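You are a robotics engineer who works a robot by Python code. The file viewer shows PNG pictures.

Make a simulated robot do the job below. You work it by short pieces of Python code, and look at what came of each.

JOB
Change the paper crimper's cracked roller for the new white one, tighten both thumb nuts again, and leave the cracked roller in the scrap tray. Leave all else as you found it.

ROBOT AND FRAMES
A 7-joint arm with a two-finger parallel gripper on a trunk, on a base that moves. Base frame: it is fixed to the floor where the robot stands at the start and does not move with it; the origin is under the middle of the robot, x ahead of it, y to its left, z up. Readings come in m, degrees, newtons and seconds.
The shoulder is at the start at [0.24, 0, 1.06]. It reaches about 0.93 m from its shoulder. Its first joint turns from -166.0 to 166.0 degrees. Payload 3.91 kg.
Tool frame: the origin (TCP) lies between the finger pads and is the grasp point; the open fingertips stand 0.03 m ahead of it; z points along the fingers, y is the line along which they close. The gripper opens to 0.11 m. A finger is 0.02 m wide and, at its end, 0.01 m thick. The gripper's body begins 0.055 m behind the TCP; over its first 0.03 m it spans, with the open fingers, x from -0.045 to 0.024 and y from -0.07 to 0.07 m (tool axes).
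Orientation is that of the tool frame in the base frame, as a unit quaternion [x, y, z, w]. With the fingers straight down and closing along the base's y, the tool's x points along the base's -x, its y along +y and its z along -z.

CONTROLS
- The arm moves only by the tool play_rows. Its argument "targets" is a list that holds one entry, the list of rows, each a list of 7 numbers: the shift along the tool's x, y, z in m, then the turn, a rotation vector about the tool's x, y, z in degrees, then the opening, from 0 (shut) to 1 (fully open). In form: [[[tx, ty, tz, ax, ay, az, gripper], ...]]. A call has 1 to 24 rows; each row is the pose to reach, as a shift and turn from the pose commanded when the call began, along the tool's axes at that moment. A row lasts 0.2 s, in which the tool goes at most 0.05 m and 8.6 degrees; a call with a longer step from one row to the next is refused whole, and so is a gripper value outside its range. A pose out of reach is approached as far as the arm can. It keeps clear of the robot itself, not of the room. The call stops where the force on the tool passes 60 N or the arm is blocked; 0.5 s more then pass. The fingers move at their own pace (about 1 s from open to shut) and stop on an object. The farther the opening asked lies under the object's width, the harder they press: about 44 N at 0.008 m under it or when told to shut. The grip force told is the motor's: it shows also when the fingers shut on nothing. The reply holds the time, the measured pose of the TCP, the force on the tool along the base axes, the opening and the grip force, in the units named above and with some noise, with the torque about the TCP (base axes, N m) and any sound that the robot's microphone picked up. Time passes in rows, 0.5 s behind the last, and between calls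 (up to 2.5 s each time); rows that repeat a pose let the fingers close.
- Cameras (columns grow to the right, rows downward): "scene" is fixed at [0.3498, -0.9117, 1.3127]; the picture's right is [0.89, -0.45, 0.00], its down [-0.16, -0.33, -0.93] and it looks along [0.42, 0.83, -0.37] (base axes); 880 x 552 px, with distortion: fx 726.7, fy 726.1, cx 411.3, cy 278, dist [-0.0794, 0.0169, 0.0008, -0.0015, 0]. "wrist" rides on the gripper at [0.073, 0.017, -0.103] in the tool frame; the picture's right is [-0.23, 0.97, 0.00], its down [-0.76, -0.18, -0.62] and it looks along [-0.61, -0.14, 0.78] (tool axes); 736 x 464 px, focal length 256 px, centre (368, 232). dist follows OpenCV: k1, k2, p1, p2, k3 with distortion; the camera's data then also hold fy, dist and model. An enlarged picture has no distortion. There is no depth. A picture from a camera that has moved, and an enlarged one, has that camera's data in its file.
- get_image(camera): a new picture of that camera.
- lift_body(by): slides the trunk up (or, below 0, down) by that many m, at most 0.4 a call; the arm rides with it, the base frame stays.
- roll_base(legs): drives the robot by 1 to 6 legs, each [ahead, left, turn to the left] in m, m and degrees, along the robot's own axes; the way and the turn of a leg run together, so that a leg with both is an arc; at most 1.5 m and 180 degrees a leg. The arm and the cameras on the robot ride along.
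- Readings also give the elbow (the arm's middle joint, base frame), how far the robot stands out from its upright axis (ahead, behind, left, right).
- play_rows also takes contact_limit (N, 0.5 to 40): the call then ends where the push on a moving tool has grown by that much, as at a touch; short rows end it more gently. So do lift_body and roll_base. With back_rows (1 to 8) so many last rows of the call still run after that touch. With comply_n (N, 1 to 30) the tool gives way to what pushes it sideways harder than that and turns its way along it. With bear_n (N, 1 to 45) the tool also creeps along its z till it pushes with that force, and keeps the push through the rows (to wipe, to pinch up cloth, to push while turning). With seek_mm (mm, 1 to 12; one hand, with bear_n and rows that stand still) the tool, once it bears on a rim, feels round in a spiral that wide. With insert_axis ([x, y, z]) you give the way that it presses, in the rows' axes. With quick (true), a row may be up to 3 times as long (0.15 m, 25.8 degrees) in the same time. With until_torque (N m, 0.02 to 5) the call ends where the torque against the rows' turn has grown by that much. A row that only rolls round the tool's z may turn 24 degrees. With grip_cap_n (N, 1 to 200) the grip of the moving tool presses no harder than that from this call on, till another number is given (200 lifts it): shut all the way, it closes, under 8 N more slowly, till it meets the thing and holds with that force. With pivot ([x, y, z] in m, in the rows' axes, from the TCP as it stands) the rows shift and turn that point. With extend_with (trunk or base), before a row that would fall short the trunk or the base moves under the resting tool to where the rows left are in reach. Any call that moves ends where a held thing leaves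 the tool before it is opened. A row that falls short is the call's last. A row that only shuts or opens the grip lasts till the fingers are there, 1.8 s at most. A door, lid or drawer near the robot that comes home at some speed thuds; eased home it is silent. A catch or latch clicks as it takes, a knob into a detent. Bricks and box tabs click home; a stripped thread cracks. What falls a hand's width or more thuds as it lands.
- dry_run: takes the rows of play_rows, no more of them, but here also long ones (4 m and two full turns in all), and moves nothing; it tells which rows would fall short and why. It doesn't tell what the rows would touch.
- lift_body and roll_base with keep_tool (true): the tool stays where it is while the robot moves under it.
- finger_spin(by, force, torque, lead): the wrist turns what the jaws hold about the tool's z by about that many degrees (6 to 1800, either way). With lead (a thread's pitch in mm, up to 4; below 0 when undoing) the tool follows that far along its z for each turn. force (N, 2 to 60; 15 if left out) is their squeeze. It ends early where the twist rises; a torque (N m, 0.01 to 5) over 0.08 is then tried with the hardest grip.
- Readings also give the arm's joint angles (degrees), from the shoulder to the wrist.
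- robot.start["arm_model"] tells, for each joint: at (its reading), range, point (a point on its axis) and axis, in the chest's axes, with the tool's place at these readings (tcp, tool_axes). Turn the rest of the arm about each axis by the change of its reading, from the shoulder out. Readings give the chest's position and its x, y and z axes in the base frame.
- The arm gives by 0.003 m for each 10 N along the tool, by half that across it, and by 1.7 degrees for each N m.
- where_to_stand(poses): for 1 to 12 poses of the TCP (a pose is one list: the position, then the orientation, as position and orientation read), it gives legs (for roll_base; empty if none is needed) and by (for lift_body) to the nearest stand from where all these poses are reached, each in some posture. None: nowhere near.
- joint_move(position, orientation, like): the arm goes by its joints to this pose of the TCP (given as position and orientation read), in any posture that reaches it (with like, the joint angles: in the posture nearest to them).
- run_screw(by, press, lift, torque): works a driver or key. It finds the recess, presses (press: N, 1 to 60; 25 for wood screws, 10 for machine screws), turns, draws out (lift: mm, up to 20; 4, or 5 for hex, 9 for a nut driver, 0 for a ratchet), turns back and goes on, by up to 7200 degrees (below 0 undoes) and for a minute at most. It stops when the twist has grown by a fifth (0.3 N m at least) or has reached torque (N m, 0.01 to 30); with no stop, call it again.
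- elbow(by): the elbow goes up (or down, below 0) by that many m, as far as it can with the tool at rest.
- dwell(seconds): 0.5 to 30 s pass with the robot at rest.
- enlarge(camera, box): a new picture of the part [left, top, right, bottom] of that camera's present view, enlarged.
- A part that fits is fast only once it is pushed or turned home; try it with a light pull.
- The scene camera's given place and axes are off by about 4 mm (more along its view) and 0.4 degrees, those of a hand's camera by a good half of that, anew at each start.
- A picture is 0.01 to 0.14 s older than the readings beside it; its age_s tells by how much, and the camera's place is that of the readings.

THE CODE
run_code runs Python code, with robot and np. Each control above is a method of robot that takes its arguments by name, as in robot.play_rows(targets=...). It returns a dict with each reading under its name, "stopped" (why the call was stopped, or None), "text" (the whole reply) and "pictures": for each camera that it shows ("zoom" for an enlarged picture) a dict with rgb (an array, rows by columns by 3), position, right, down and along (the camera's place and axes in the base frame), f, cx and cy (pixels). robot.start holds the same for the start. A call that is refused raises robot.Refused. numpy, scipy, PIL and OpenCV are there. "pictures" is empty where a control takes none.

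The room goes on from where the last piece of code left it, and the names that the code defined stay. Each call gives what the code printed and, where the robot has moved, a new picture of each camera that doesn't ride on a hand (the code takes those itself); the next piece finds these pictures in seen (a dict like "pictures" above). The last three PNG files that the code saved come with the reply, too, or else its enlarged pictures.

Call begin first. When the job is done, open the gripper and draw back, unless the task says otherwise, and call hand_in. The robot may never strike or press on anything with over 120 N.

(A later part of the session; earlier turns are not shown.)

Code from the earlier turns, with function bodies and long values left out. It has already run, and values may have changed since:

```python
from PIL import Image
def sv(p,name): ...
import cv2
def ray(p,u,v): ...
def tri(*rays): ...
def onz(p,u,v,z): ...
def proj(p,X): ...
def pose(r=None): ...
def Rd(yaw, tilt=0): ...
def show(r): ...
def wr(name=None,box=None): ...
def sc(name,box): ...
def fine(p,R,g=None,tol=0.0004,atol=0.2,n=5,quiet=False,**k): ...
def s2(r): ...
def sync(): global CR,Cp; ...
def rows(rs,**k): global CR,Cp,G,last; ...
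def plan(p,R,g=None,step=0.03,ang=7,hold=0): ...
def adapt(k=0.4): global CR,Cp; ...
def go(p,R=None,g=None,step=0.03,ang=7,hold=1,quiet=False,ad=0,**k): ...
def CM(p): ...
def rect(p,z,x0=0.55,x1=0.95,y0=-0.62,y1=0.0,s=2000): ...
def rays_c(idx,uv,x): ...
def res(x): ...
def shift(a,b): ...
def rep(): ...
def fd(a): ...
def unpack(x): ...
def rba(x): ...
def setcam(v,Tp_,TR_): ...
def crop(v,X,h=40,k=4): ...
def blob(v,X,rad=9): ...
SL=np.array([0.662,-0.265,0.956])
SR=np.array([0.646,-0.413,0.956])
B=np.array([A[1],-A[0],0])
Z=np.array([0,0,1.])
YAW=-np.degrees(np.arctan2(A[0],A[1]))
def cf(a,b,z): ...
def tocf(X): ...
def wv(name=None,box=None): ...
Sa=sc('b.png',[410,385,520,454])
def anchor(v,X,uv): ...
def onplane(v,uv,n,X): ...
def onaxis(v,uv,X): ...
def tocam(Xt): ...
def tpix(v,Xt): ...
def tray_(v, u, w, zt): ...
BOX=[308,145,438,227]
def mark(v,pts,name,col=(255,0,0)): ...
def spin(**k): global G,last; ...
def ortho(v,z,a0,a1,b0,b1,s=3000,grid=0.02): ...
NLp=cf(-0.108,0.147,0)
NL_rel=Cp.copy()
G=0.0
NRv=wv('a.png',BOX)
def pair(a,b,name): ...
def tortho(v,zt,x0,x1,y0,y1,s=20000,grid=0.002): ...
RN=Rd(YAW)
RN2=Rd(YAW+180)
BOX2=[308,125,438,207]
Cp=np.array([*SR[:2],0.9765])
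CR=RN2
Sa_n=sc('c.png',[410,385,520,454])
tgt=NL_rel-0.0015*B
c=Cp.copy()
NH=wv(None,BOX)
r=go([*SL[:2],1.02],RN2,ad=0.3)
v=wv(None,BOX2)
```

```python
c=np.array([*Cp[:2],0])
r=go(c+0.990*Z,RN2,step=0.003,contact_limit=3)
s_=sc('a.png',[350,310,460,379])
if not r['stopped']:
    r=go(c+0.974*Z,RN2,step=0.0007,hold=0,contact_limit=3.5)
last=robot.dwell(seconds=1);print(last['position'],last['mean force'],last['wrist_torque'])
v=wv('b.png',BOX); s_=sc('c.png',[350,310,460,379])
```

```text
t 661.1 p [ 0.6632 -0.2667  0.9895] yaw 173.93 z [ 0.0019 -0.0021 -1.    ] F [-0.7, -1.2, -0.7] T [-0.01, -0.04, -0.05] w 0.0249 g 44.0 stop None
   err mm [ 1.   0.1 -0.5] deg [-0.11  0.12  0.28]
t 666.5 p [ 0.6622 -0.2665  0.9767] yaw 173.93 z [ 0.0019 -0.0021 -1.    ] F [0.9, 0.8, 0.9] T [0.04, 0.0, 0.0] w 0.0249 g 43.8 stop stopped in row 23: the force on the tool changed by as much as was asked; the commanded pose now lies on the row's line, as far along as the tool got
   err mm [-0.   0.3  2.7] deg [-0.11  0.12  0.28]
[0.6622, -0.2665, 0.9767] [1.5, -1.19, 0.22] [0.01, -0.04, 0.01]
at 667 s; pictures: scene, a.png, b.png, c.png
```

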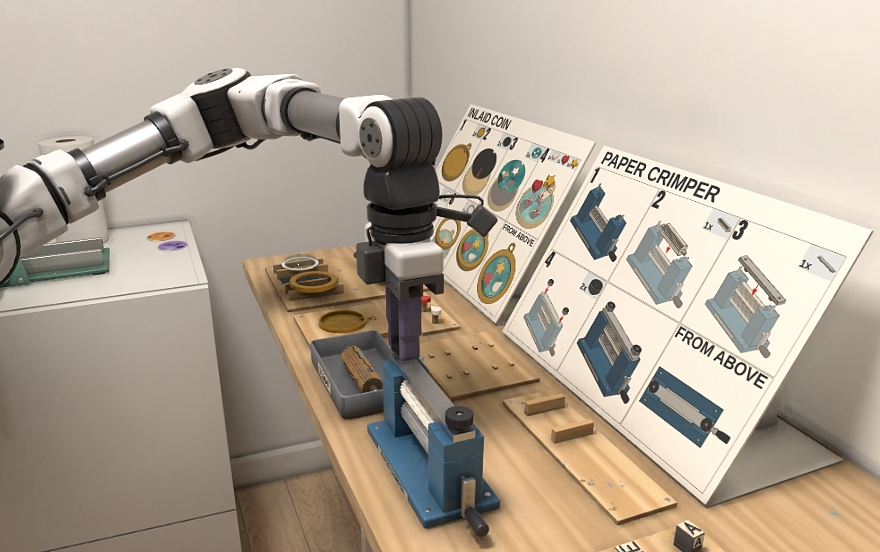

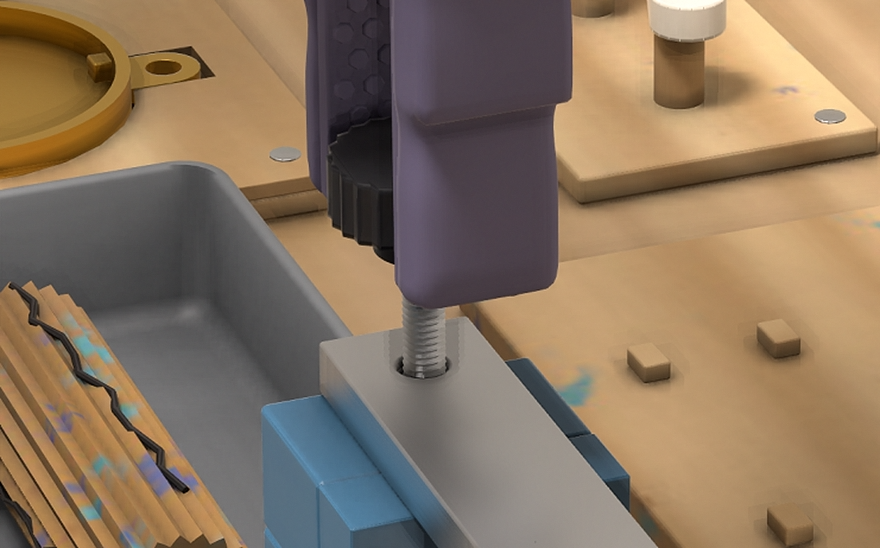

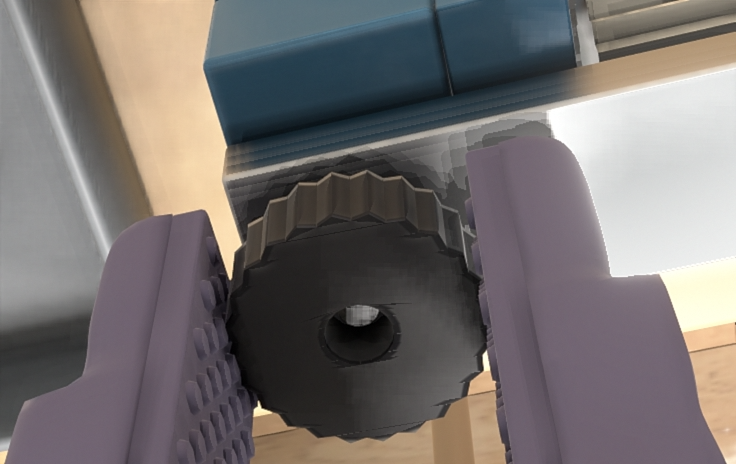

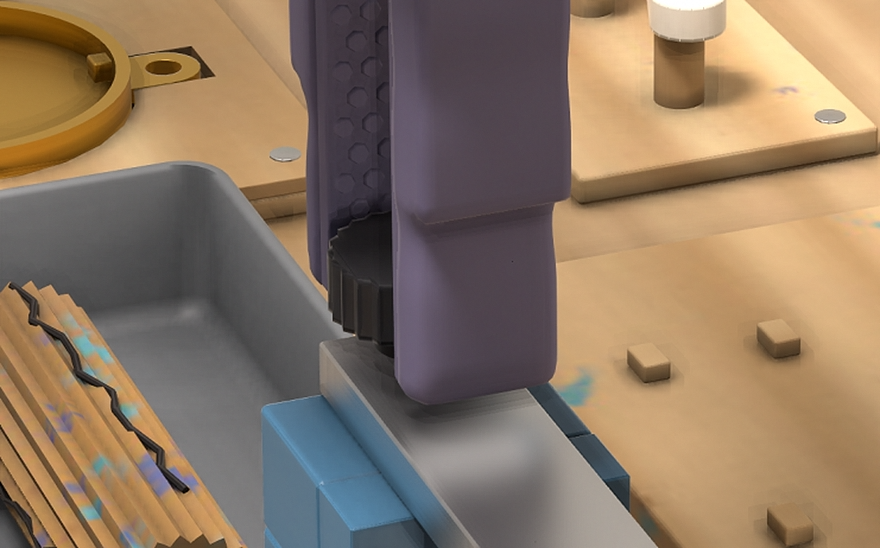

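```python
Cp=np.array([*c[:2],0.9766]);CR=RN2
r=rows([[0,0,0,0,0,0,0.29]]*3)
r=rows([[-0.0011,0.0002,0,0,0,0,0.29]]*3)
v=wv(None,BOX);pair(v,NRv,'a.png')
r=rows([[0,0,0,0,0,0,0.0]]*4);show(r)
last=robot.dwell(seconds=1);print(last['position'],last['mean force'],last['wrist_torque'])
v=wv(None,BOX);pair(v,NRv,'b.png')
```

```text
t 670.7 p [ 0.6617 -0.2657  0.9764] yaw 173.93 z [ 0.0019 -0.0021 -1.    ] F [-0.3, -0.8, -1.0] T [-0.01, 0.02, 0.01] w 0.0248 g 44.2 stop None
[0.6617, -0.2657, 0.9764] [0.22, -0.63, -0.38] [0.0, -0.01, 0.02]
at 672 s; pictures: scene, a.png, b.png
```

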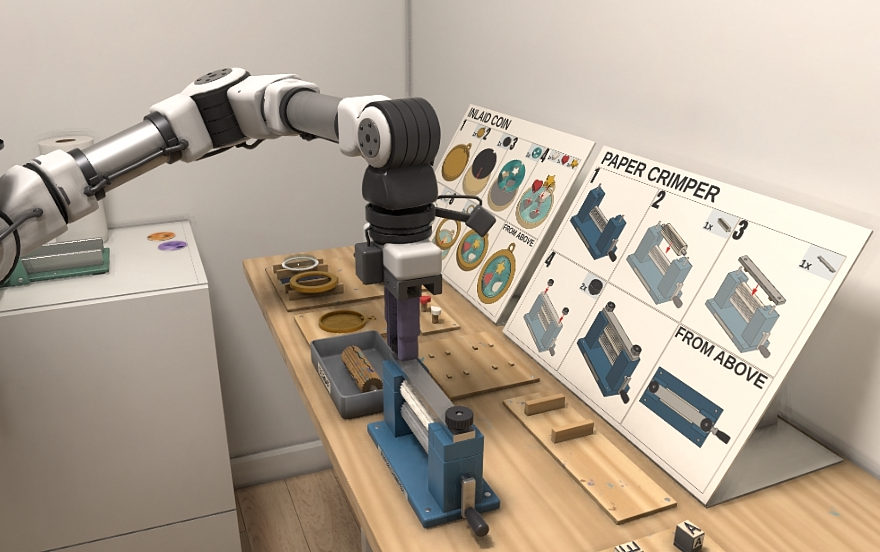

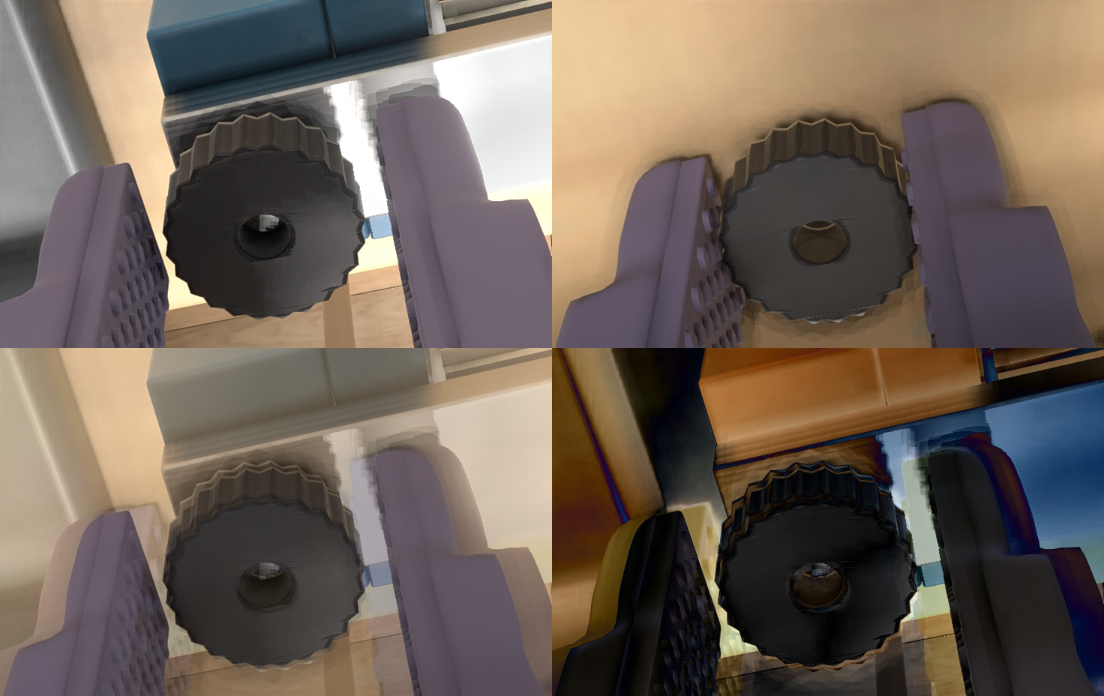

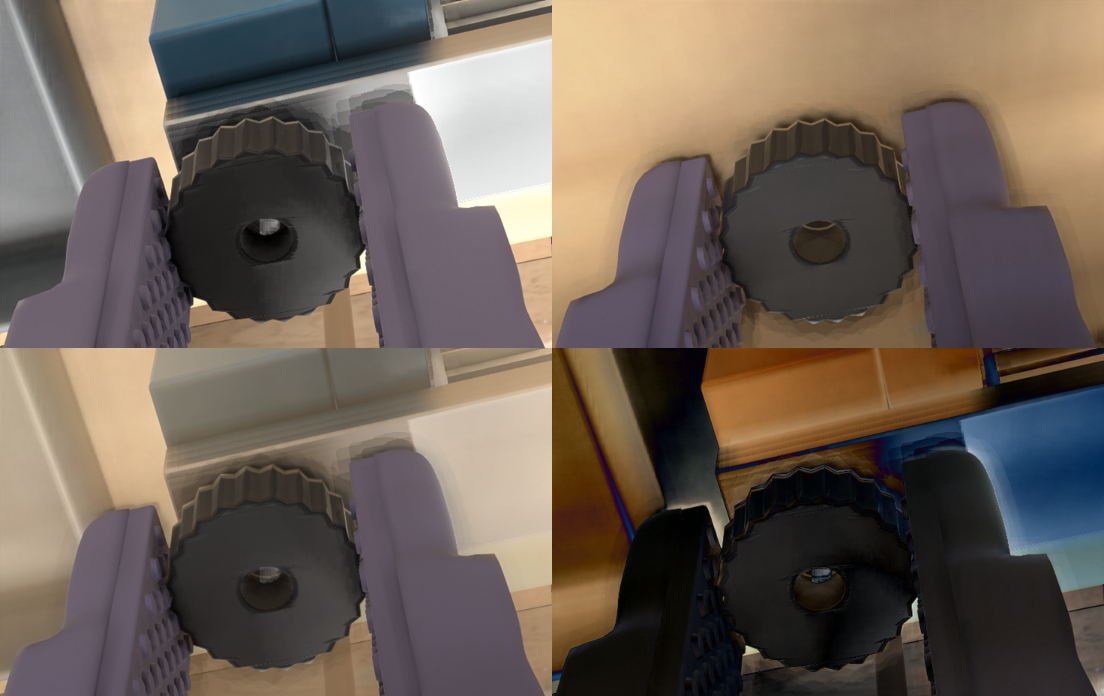

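```python
r=rows([[0,0,0.0008,0,0,0,0]]*3);print(r['mean force'])
ok=True
for k in range(3):
    r=rows([[0,0,0.001*12*i/360,0,0,12*i,0] for i in range(1,7)]+[[0,0,0.0002,0,0,72,0]]*2,until_torque=0.15);show(r);print('   ',r.get('mean force'),r['joint angles'][-1])
    if r['stopped']: ok=False;break
if ok:
    r=rows([[0,0,-0.0008,0,0,0,0]]*3);print(r['mean force'])
    r=spin(by=720,force=20,lead=1)
v=wv('b.png',BOX); s_=sc('c.png',[350,310,460,379])
```

```text
[-0.2, -0.46, 2.44]
t 674.1 p [ 0.662  -0.267   0.9759] yaw 102.18 z [ 0.0016 -0.0013 -1.    ] F [2.8, 3.0, 5.9] T [-0.01, 0.09, 0.05] w 0.0248 g 44.2 stop None
    [2.3, 2.83, 5.37] -4.9
t 675.8 p [ 0.6624 -0.2659  0.9764] yaw 30.27 z [-0.0005  0.0019 -1.    ] F [2.0, 0.2, 4.3] T [0.0, 0.04, 0.03] w 0.0248 g 44.1 stop None
    [2.45, 0.93, 5.14] 66.4
t 677.5 p [ 0.6624 -0.2664  0.9755] yaw -41.84 z [ 0.0056 -0.0021 -1.    ] F [4.2, -2.6, 4.4] T [0.01, 0.1, 0.03] w 0.0248 g 43.2 stop None
    [3.3, -1.27, 4.89] 138.6
[3.1, -1.43, 2.73]
t 724.4 p [ 0.6621 -0.2668  0.9738] yaw -42.20 z [ 0.0079 -0.0073 -0.9999] F [-0.4, 1.2, -0.3] T [0.01, -0.02, 0.0] w 0.0392 g 0.0 stop None
['mean force: [-0.02, -0.29, -0.07]', 'joint angles: [-19.3, 99.1, 80.0, 101.3, 79.4, 97.4, 138.7]', 'fingers rolled: 720.0', 'strokes: 5']
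at 724 s; pictures: scene, b.png, c.png
```

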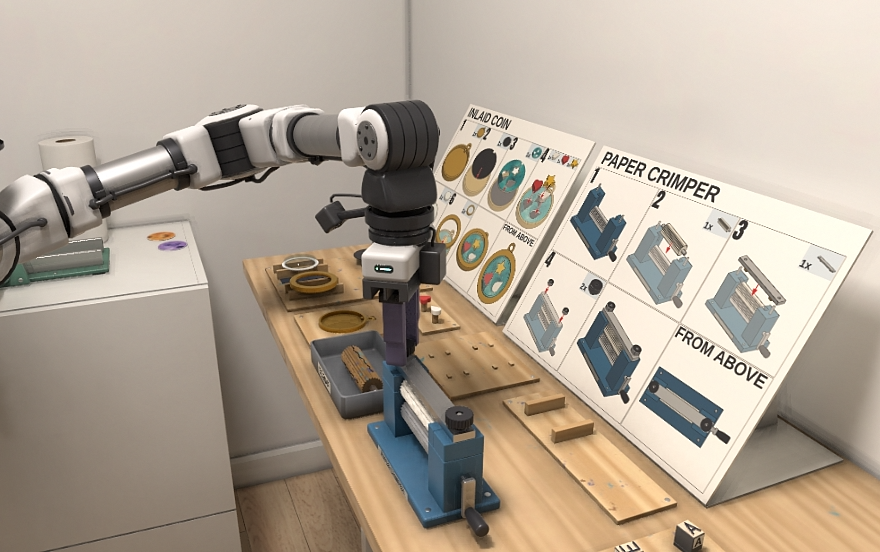

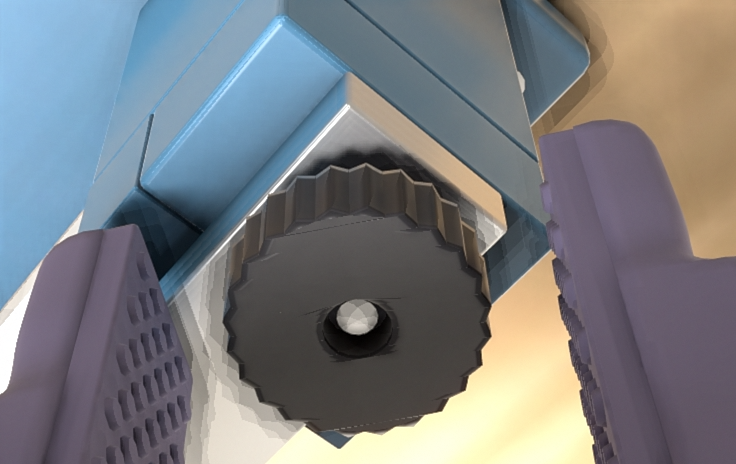

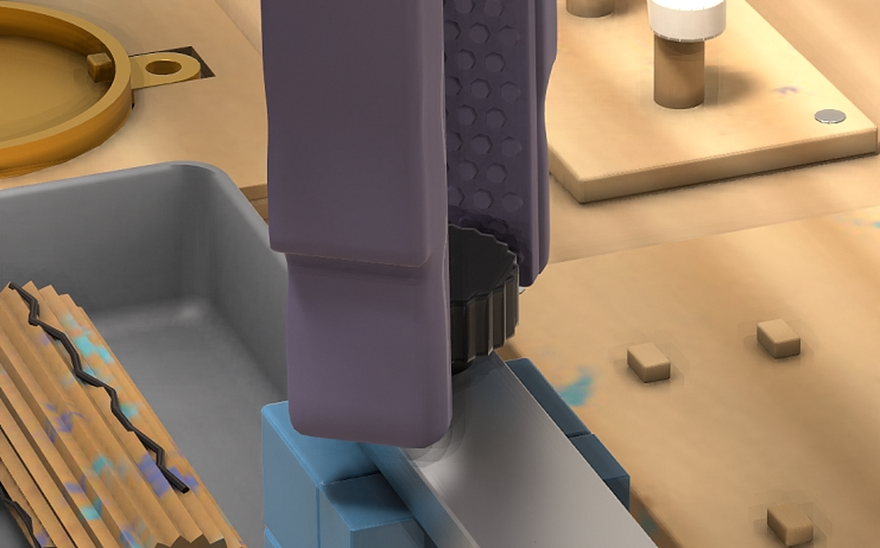

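```python
r=rows([[0,0,-0.0007,0,0,0,G]]*2)
r=spin(by=900,force=20,lead=1)
v=wv('b.png',BOX); s_=sc('c.png',[350,310,460,379])
```

```text
t 793.5 p [ 0.6623 -0.2656  0.9728] yaw -122.51 z [ 0.0081 -0.0024 -1.    ] F [0.1, -0.1, 0.1] T [0.0, -0.01, -0.03] w 0.0393 g 0.0 stop it turns too hard, or the strokes slip, at about 0.33 N m
['mean force: [0.11, -0.3, 0.08]', 'joint angles: [-18.9, 124.0, 101.1, 101.3, 58.1, 74.3, -132.0]', 'fingers rolled: 619.0', 'strokes: 8', 'stopped: it turns too hard, or the strokes slip, at about 0.33 N m']
at 794 s; pictures: scene, b.png, c.png
```

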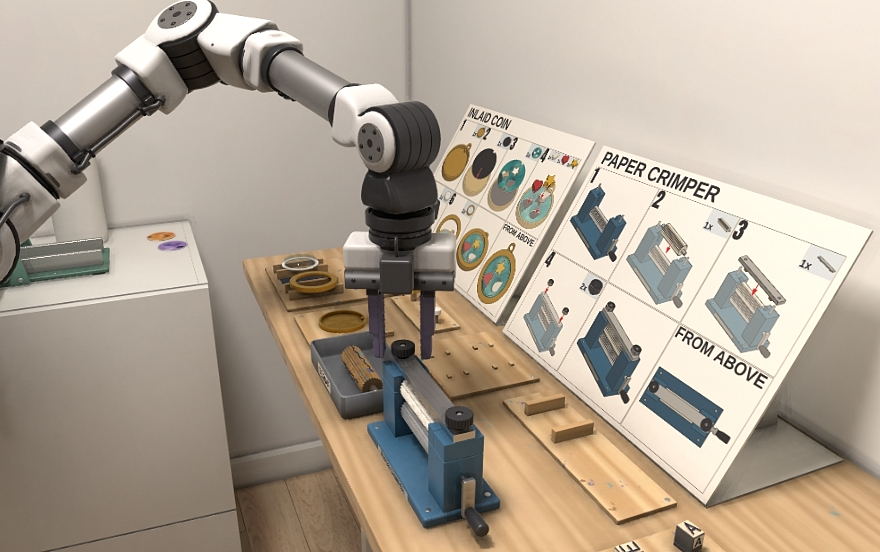

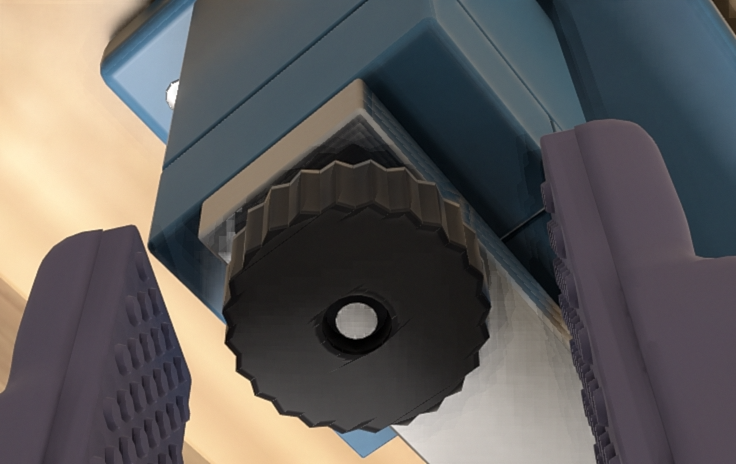

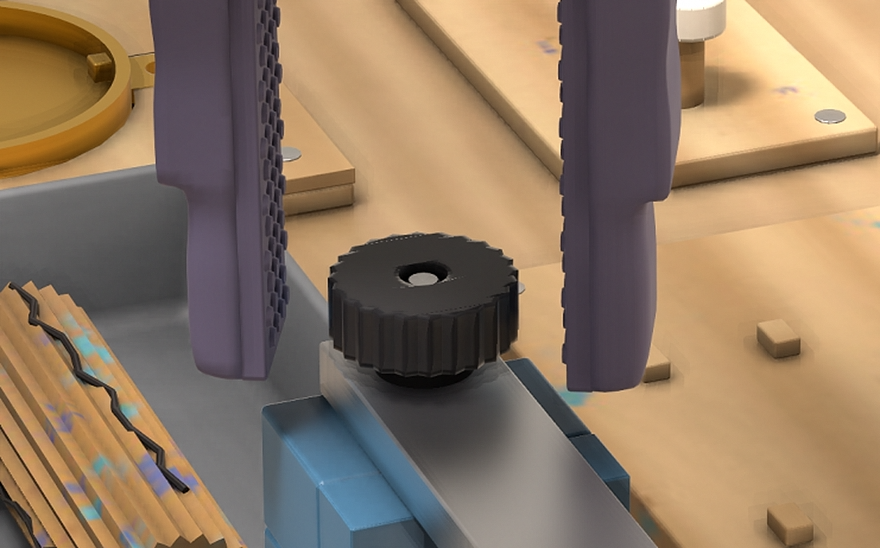

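```python
def check():
    r=rows([[0,0,0,0,0,0,0.28]]*2)
    r=rows([[0,0,0,0,0,0,0.0]]*4);show(r)
    for i in range(8):
        r=rows([[0,0,0,0,0,0.6,0]]*2); print('  ',round(0.6*(i+1),1),r['wrist_torque'],r['stopped'],[l for l in r['text'].split('\n') if 'sound' in l or 'heard' in l])
        if r['wrist_torque'][2]>0.22: break
    r=rows([[0,0,0,0,0,0,0.36]]*4);show(r)
check()
go([*Cp[:2],1.0],CR,step=0.008,contact_limit=5)
go([*SL[:2],1.02],Rd(174),ad=0.4,ang=8)
go(cf(0,0,1.02),Rd(84),ad=0.4,ang=8)
go([*SR[:2],1.02],Rd(20),ad=0.4,ang=8)
go([*SR[:2],0.99],Rd(20),ad=0.3)
r=go([*SR[:2],0.9735],Rd(20),step=0.004,contact_limit=4)
v=wv(None,BOX);mark(v,[(357,320)],'a.png')
```

```text
t 795.9 p [ 0.6623 -0.2656  0.9728] yaw -122.51 z [ 0.0081 -0.0024 -1.    ] F [0.1, -0.6, -0.3] T [-0.02, 0.01, 0.03] w 0.0244 g 43.9 stop None
   0.6 [-0.05, 0.01, 0.23] None []
t 798.0 p [ 0.6623 -0.2657  0.9728] yaw -123.54 z [ 0.0099 -0.0015 -0.9999] F [-0.3, -0.5, -0.7] T [-0.01, 0.0, 0.0] w 0.0393 g 0.1 stop None
t 799.5 p [ 0.6611 -0.2661  1.    ] yaw -123.54 z [ 0.0081 -0.0024 -1.    ] F [0.2, 0.5, 0.0] T [-0.01, -0.01, 0.01] w 0.0393 g 0.1 stop None
   err mm [-1.2 -0.5  0. ] deg [-0.   -0.    0.42]
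t 801.7 p [ 0.6605 -0.2664  1.0202] yaw 173.81 z [ 0.0019 -0.0021 -1.    ] F [0.0, 0.2, 0.4] T [-0.06, -0.01, -0.03] w 0.0393 g 0.2 stop None
   err mm [-1.7  0.1  0.2] deg [-0.11  0.12  0.19]
t 804.7 p [ 0.6542 -0.3416  1.0195] yaw 84.00 z [ 0.0027 -0.003  -1.    ] F [-0.4, 0.5, 0.3] T [-0.01, 0.0, -0.01] w 0.0393 g 0.0 stop None
   err mm [-0.6 -1.6 -0.5] deg [0.17 0.15 0.  ]
t 806.9 p [ 0.647  -0.414   1.0192] yaw 20.04 z [-0.003   0.0056 -1.    ] F [0.1, 0.0, -0.4] T [0.0, -0.01, 0.0] w 0.0393 g 0.2 stop None
   err mm [-0.3 -0.5 -0.8] deg [-0.36  0.05 -0.04]
t 807.7 p [ 0.6459 -0.4148  0.9906] yaw 19.56 z [-0.0007  0.0039 -1.    ] F [0.4, -0.3, -0.3] T [0.02, -0.01, 0.0] w 0.0393 g 0.0 stop None
   err mm [-1.4 -1.3  0.6] deg [-0.23 -0.04  0.44]
t 809.0 p [ 0.6492 -0.4142  0.9735] yaw 20.15 z [-0.0056 -0.003  -1.    ] F [-0.3, -0.4, -0.1] T [-0.01, 0.0, 0.0] w 0.0393 g 0.0 stop None
   err mm [ 1.9 -0.7  0. ] deg [ 0.05  0.36 -0.15]
at 809 s; pictures: scene, a.png
```

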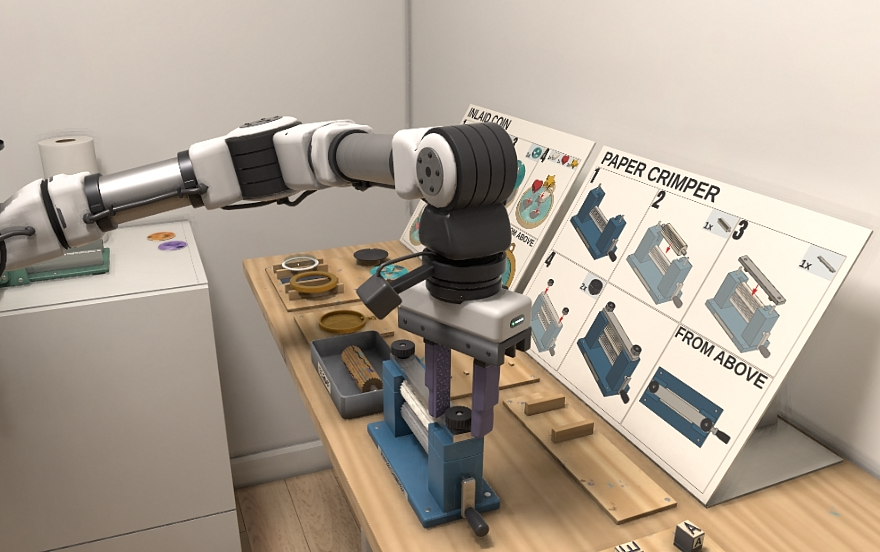

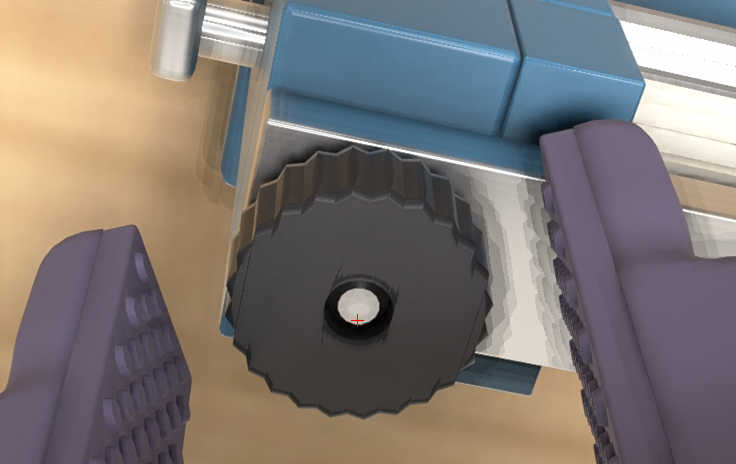

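```python
r=rows([[0.001,0.0003,0.0003,0,0,0,G]]*3)
check()
go([*Cp[:2],1.01],CR,step=0.008,contact_limit=5)
go(cf(0,-0.04,1.05),Rd(YAW,-20),g=1.0,hold=3)
E1=wv('a.png',[220,0,560,214])
r=go([0.5282,-0.1715,1.1382],Rd(0)); print(r['text'])
S1=sc('b.png',[290,310,560,552])
full=robot.get_image(camera='scene')['pictures']['scene']
Image.fromarray(np.clip(cv2.absdiff(full['rgb'],robot.start['pictures']['scene']['rgb']).astype(int)*3,0,255).astype(np.uint8)).save('c.png')
```

```text
t 812.1 p [ 0.6472 -0.4154  0.9728] yaw 20.15 z [ 0.0014 -0.0079 -1.    ] F [0.2, 0.8, -0.3] T [0.07, 0.02, 0.01] w 0.0246 g 44.2 stop None
   0.6 [-0.01, -0.01, 0.13] None []
   1.2 [0.09, 0.05, 0.24] None []
t 814.5 p [ 0.6468 -0.4146  0.9734] yaw 18.64 z [ 0.0029 -0.0056 -1.    ] F [1.0, 0.4, 0.2] T [-0.01, -0.01, 0.02] w 0.0394 g 0.1 stop None
t 816.4 p [ 0.6459 -0.413   1.0106] yaw 18.64 z [ 0.0029 -0.0056 -1.    ] F [-1.2, 0.9, 0.2] T [0.02, -0.01, -0.01] w 0.0394 g 0.1 stop None
   err mm [-0.4  0.6  0.6] deg [ 0.36 -0.06  0.16]
t 818.2 p [ 0.6138 -0.3362  1.0508] yaw -5.96 z [ 0.3432 -0.0375 -0.9385] F [0.2, 0.5, 0.2] T [-0.02, -0.01, -0.03] w 0.1097 g 0.0 stop None
   err mm [-1.2 -0.2  0.8] deg [ 0.15 -0.19  0.12]
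t 820.2 p [ 0.5286 -0.1702  1.1364] yaw -0.11 z [-0.002 -0.004 -1.   ] F [0.0, 1.3, -0.3] T [-0.01, 0.01, 0.01] w 0.1097 g 0.1 stop None
   err mm [ 0.4  1.3 -1.8] deg [0.23 0.11 0.11]
clock: 820.2
position: [0.5286, -0.1702, 1.1364]
orientation: [0.001, 1.0, -0.002, -0.001]
force: [0.0, 1.3, -0.3]
wrist_torque: [-0.01, 0.01, 0.01]
gripper_width: 0.1097
grasp_force: 0.1
joint angles: [-34.8, 110.6, 54.7, 116.4, 53.8, 108.9, 85.6]
elbow: [0.528, 0.1648, 1.2037]
joints allow a turn about the tool's z of: [90.0, -260.0]
trunk travel left (down, up): [-0.575, 0.108]
robot x, y, heading: [-0.0034, -0.0021, 0.1]
stands out: [0.608, 0.34, 0.34, 0.34]
chest position: [0.141, -0.0, 1.0602]
chest axes: [[1.0, -0.0001, -0.0001], [0.0001, 1.0, 0.0001], [0.0001, -0.0001, 1.0]]
at 820 s; pictures: scene, a.png, b.png, c.png
```

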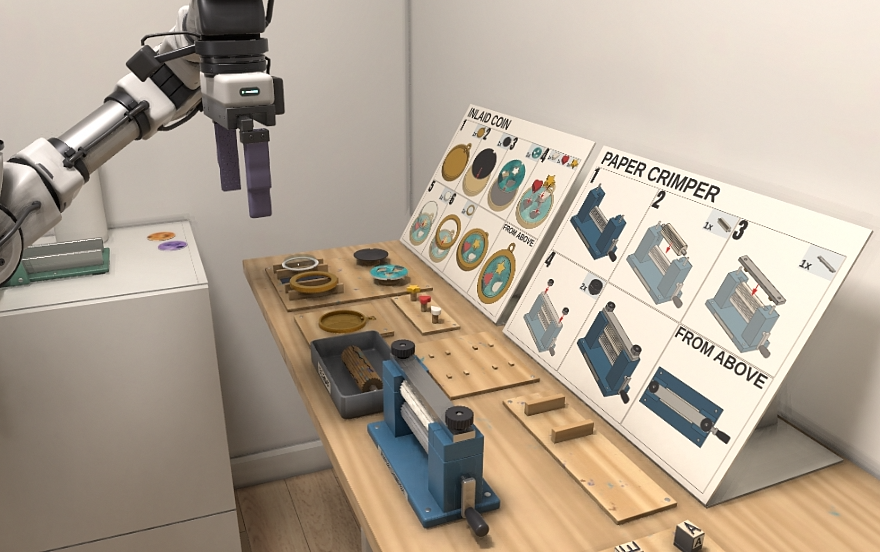

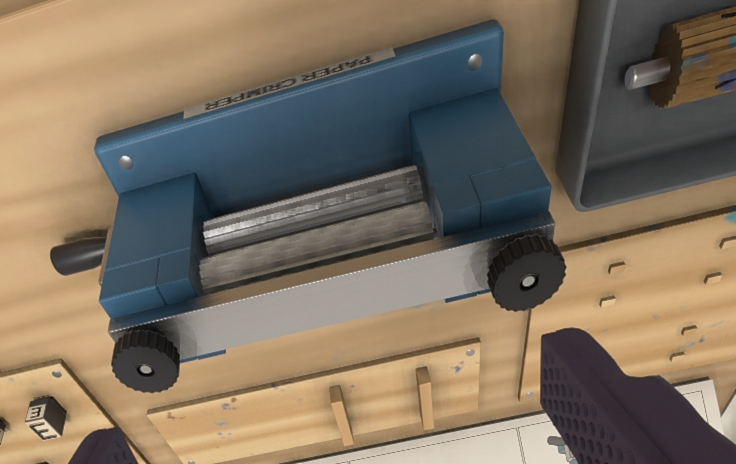

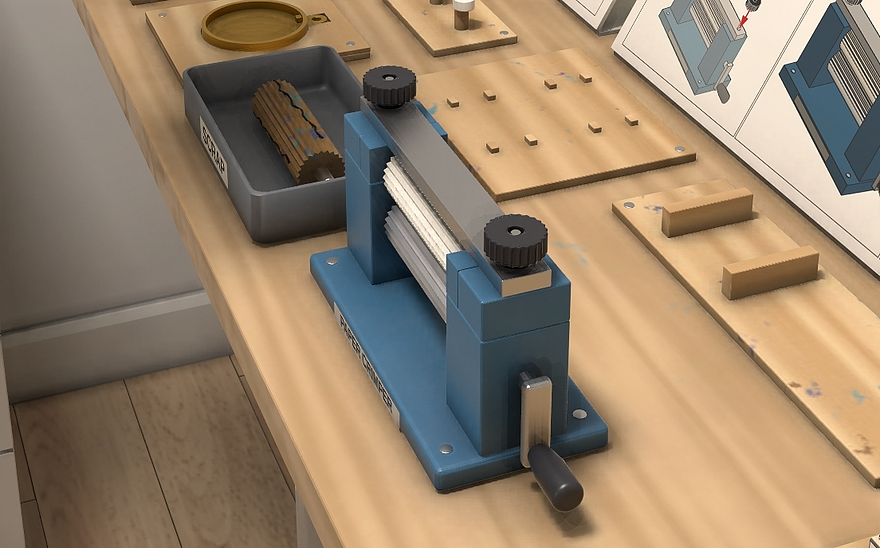

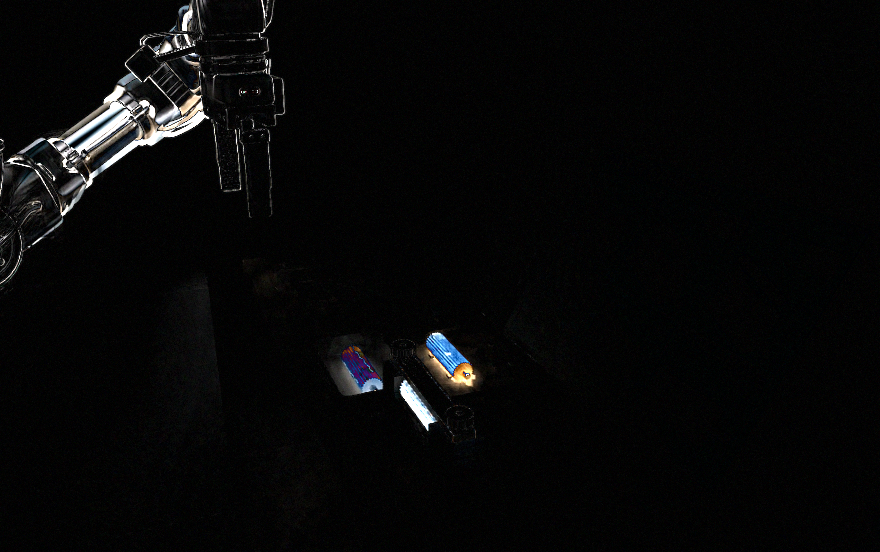

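Request:
hand_in()

```text
Handed in.
```

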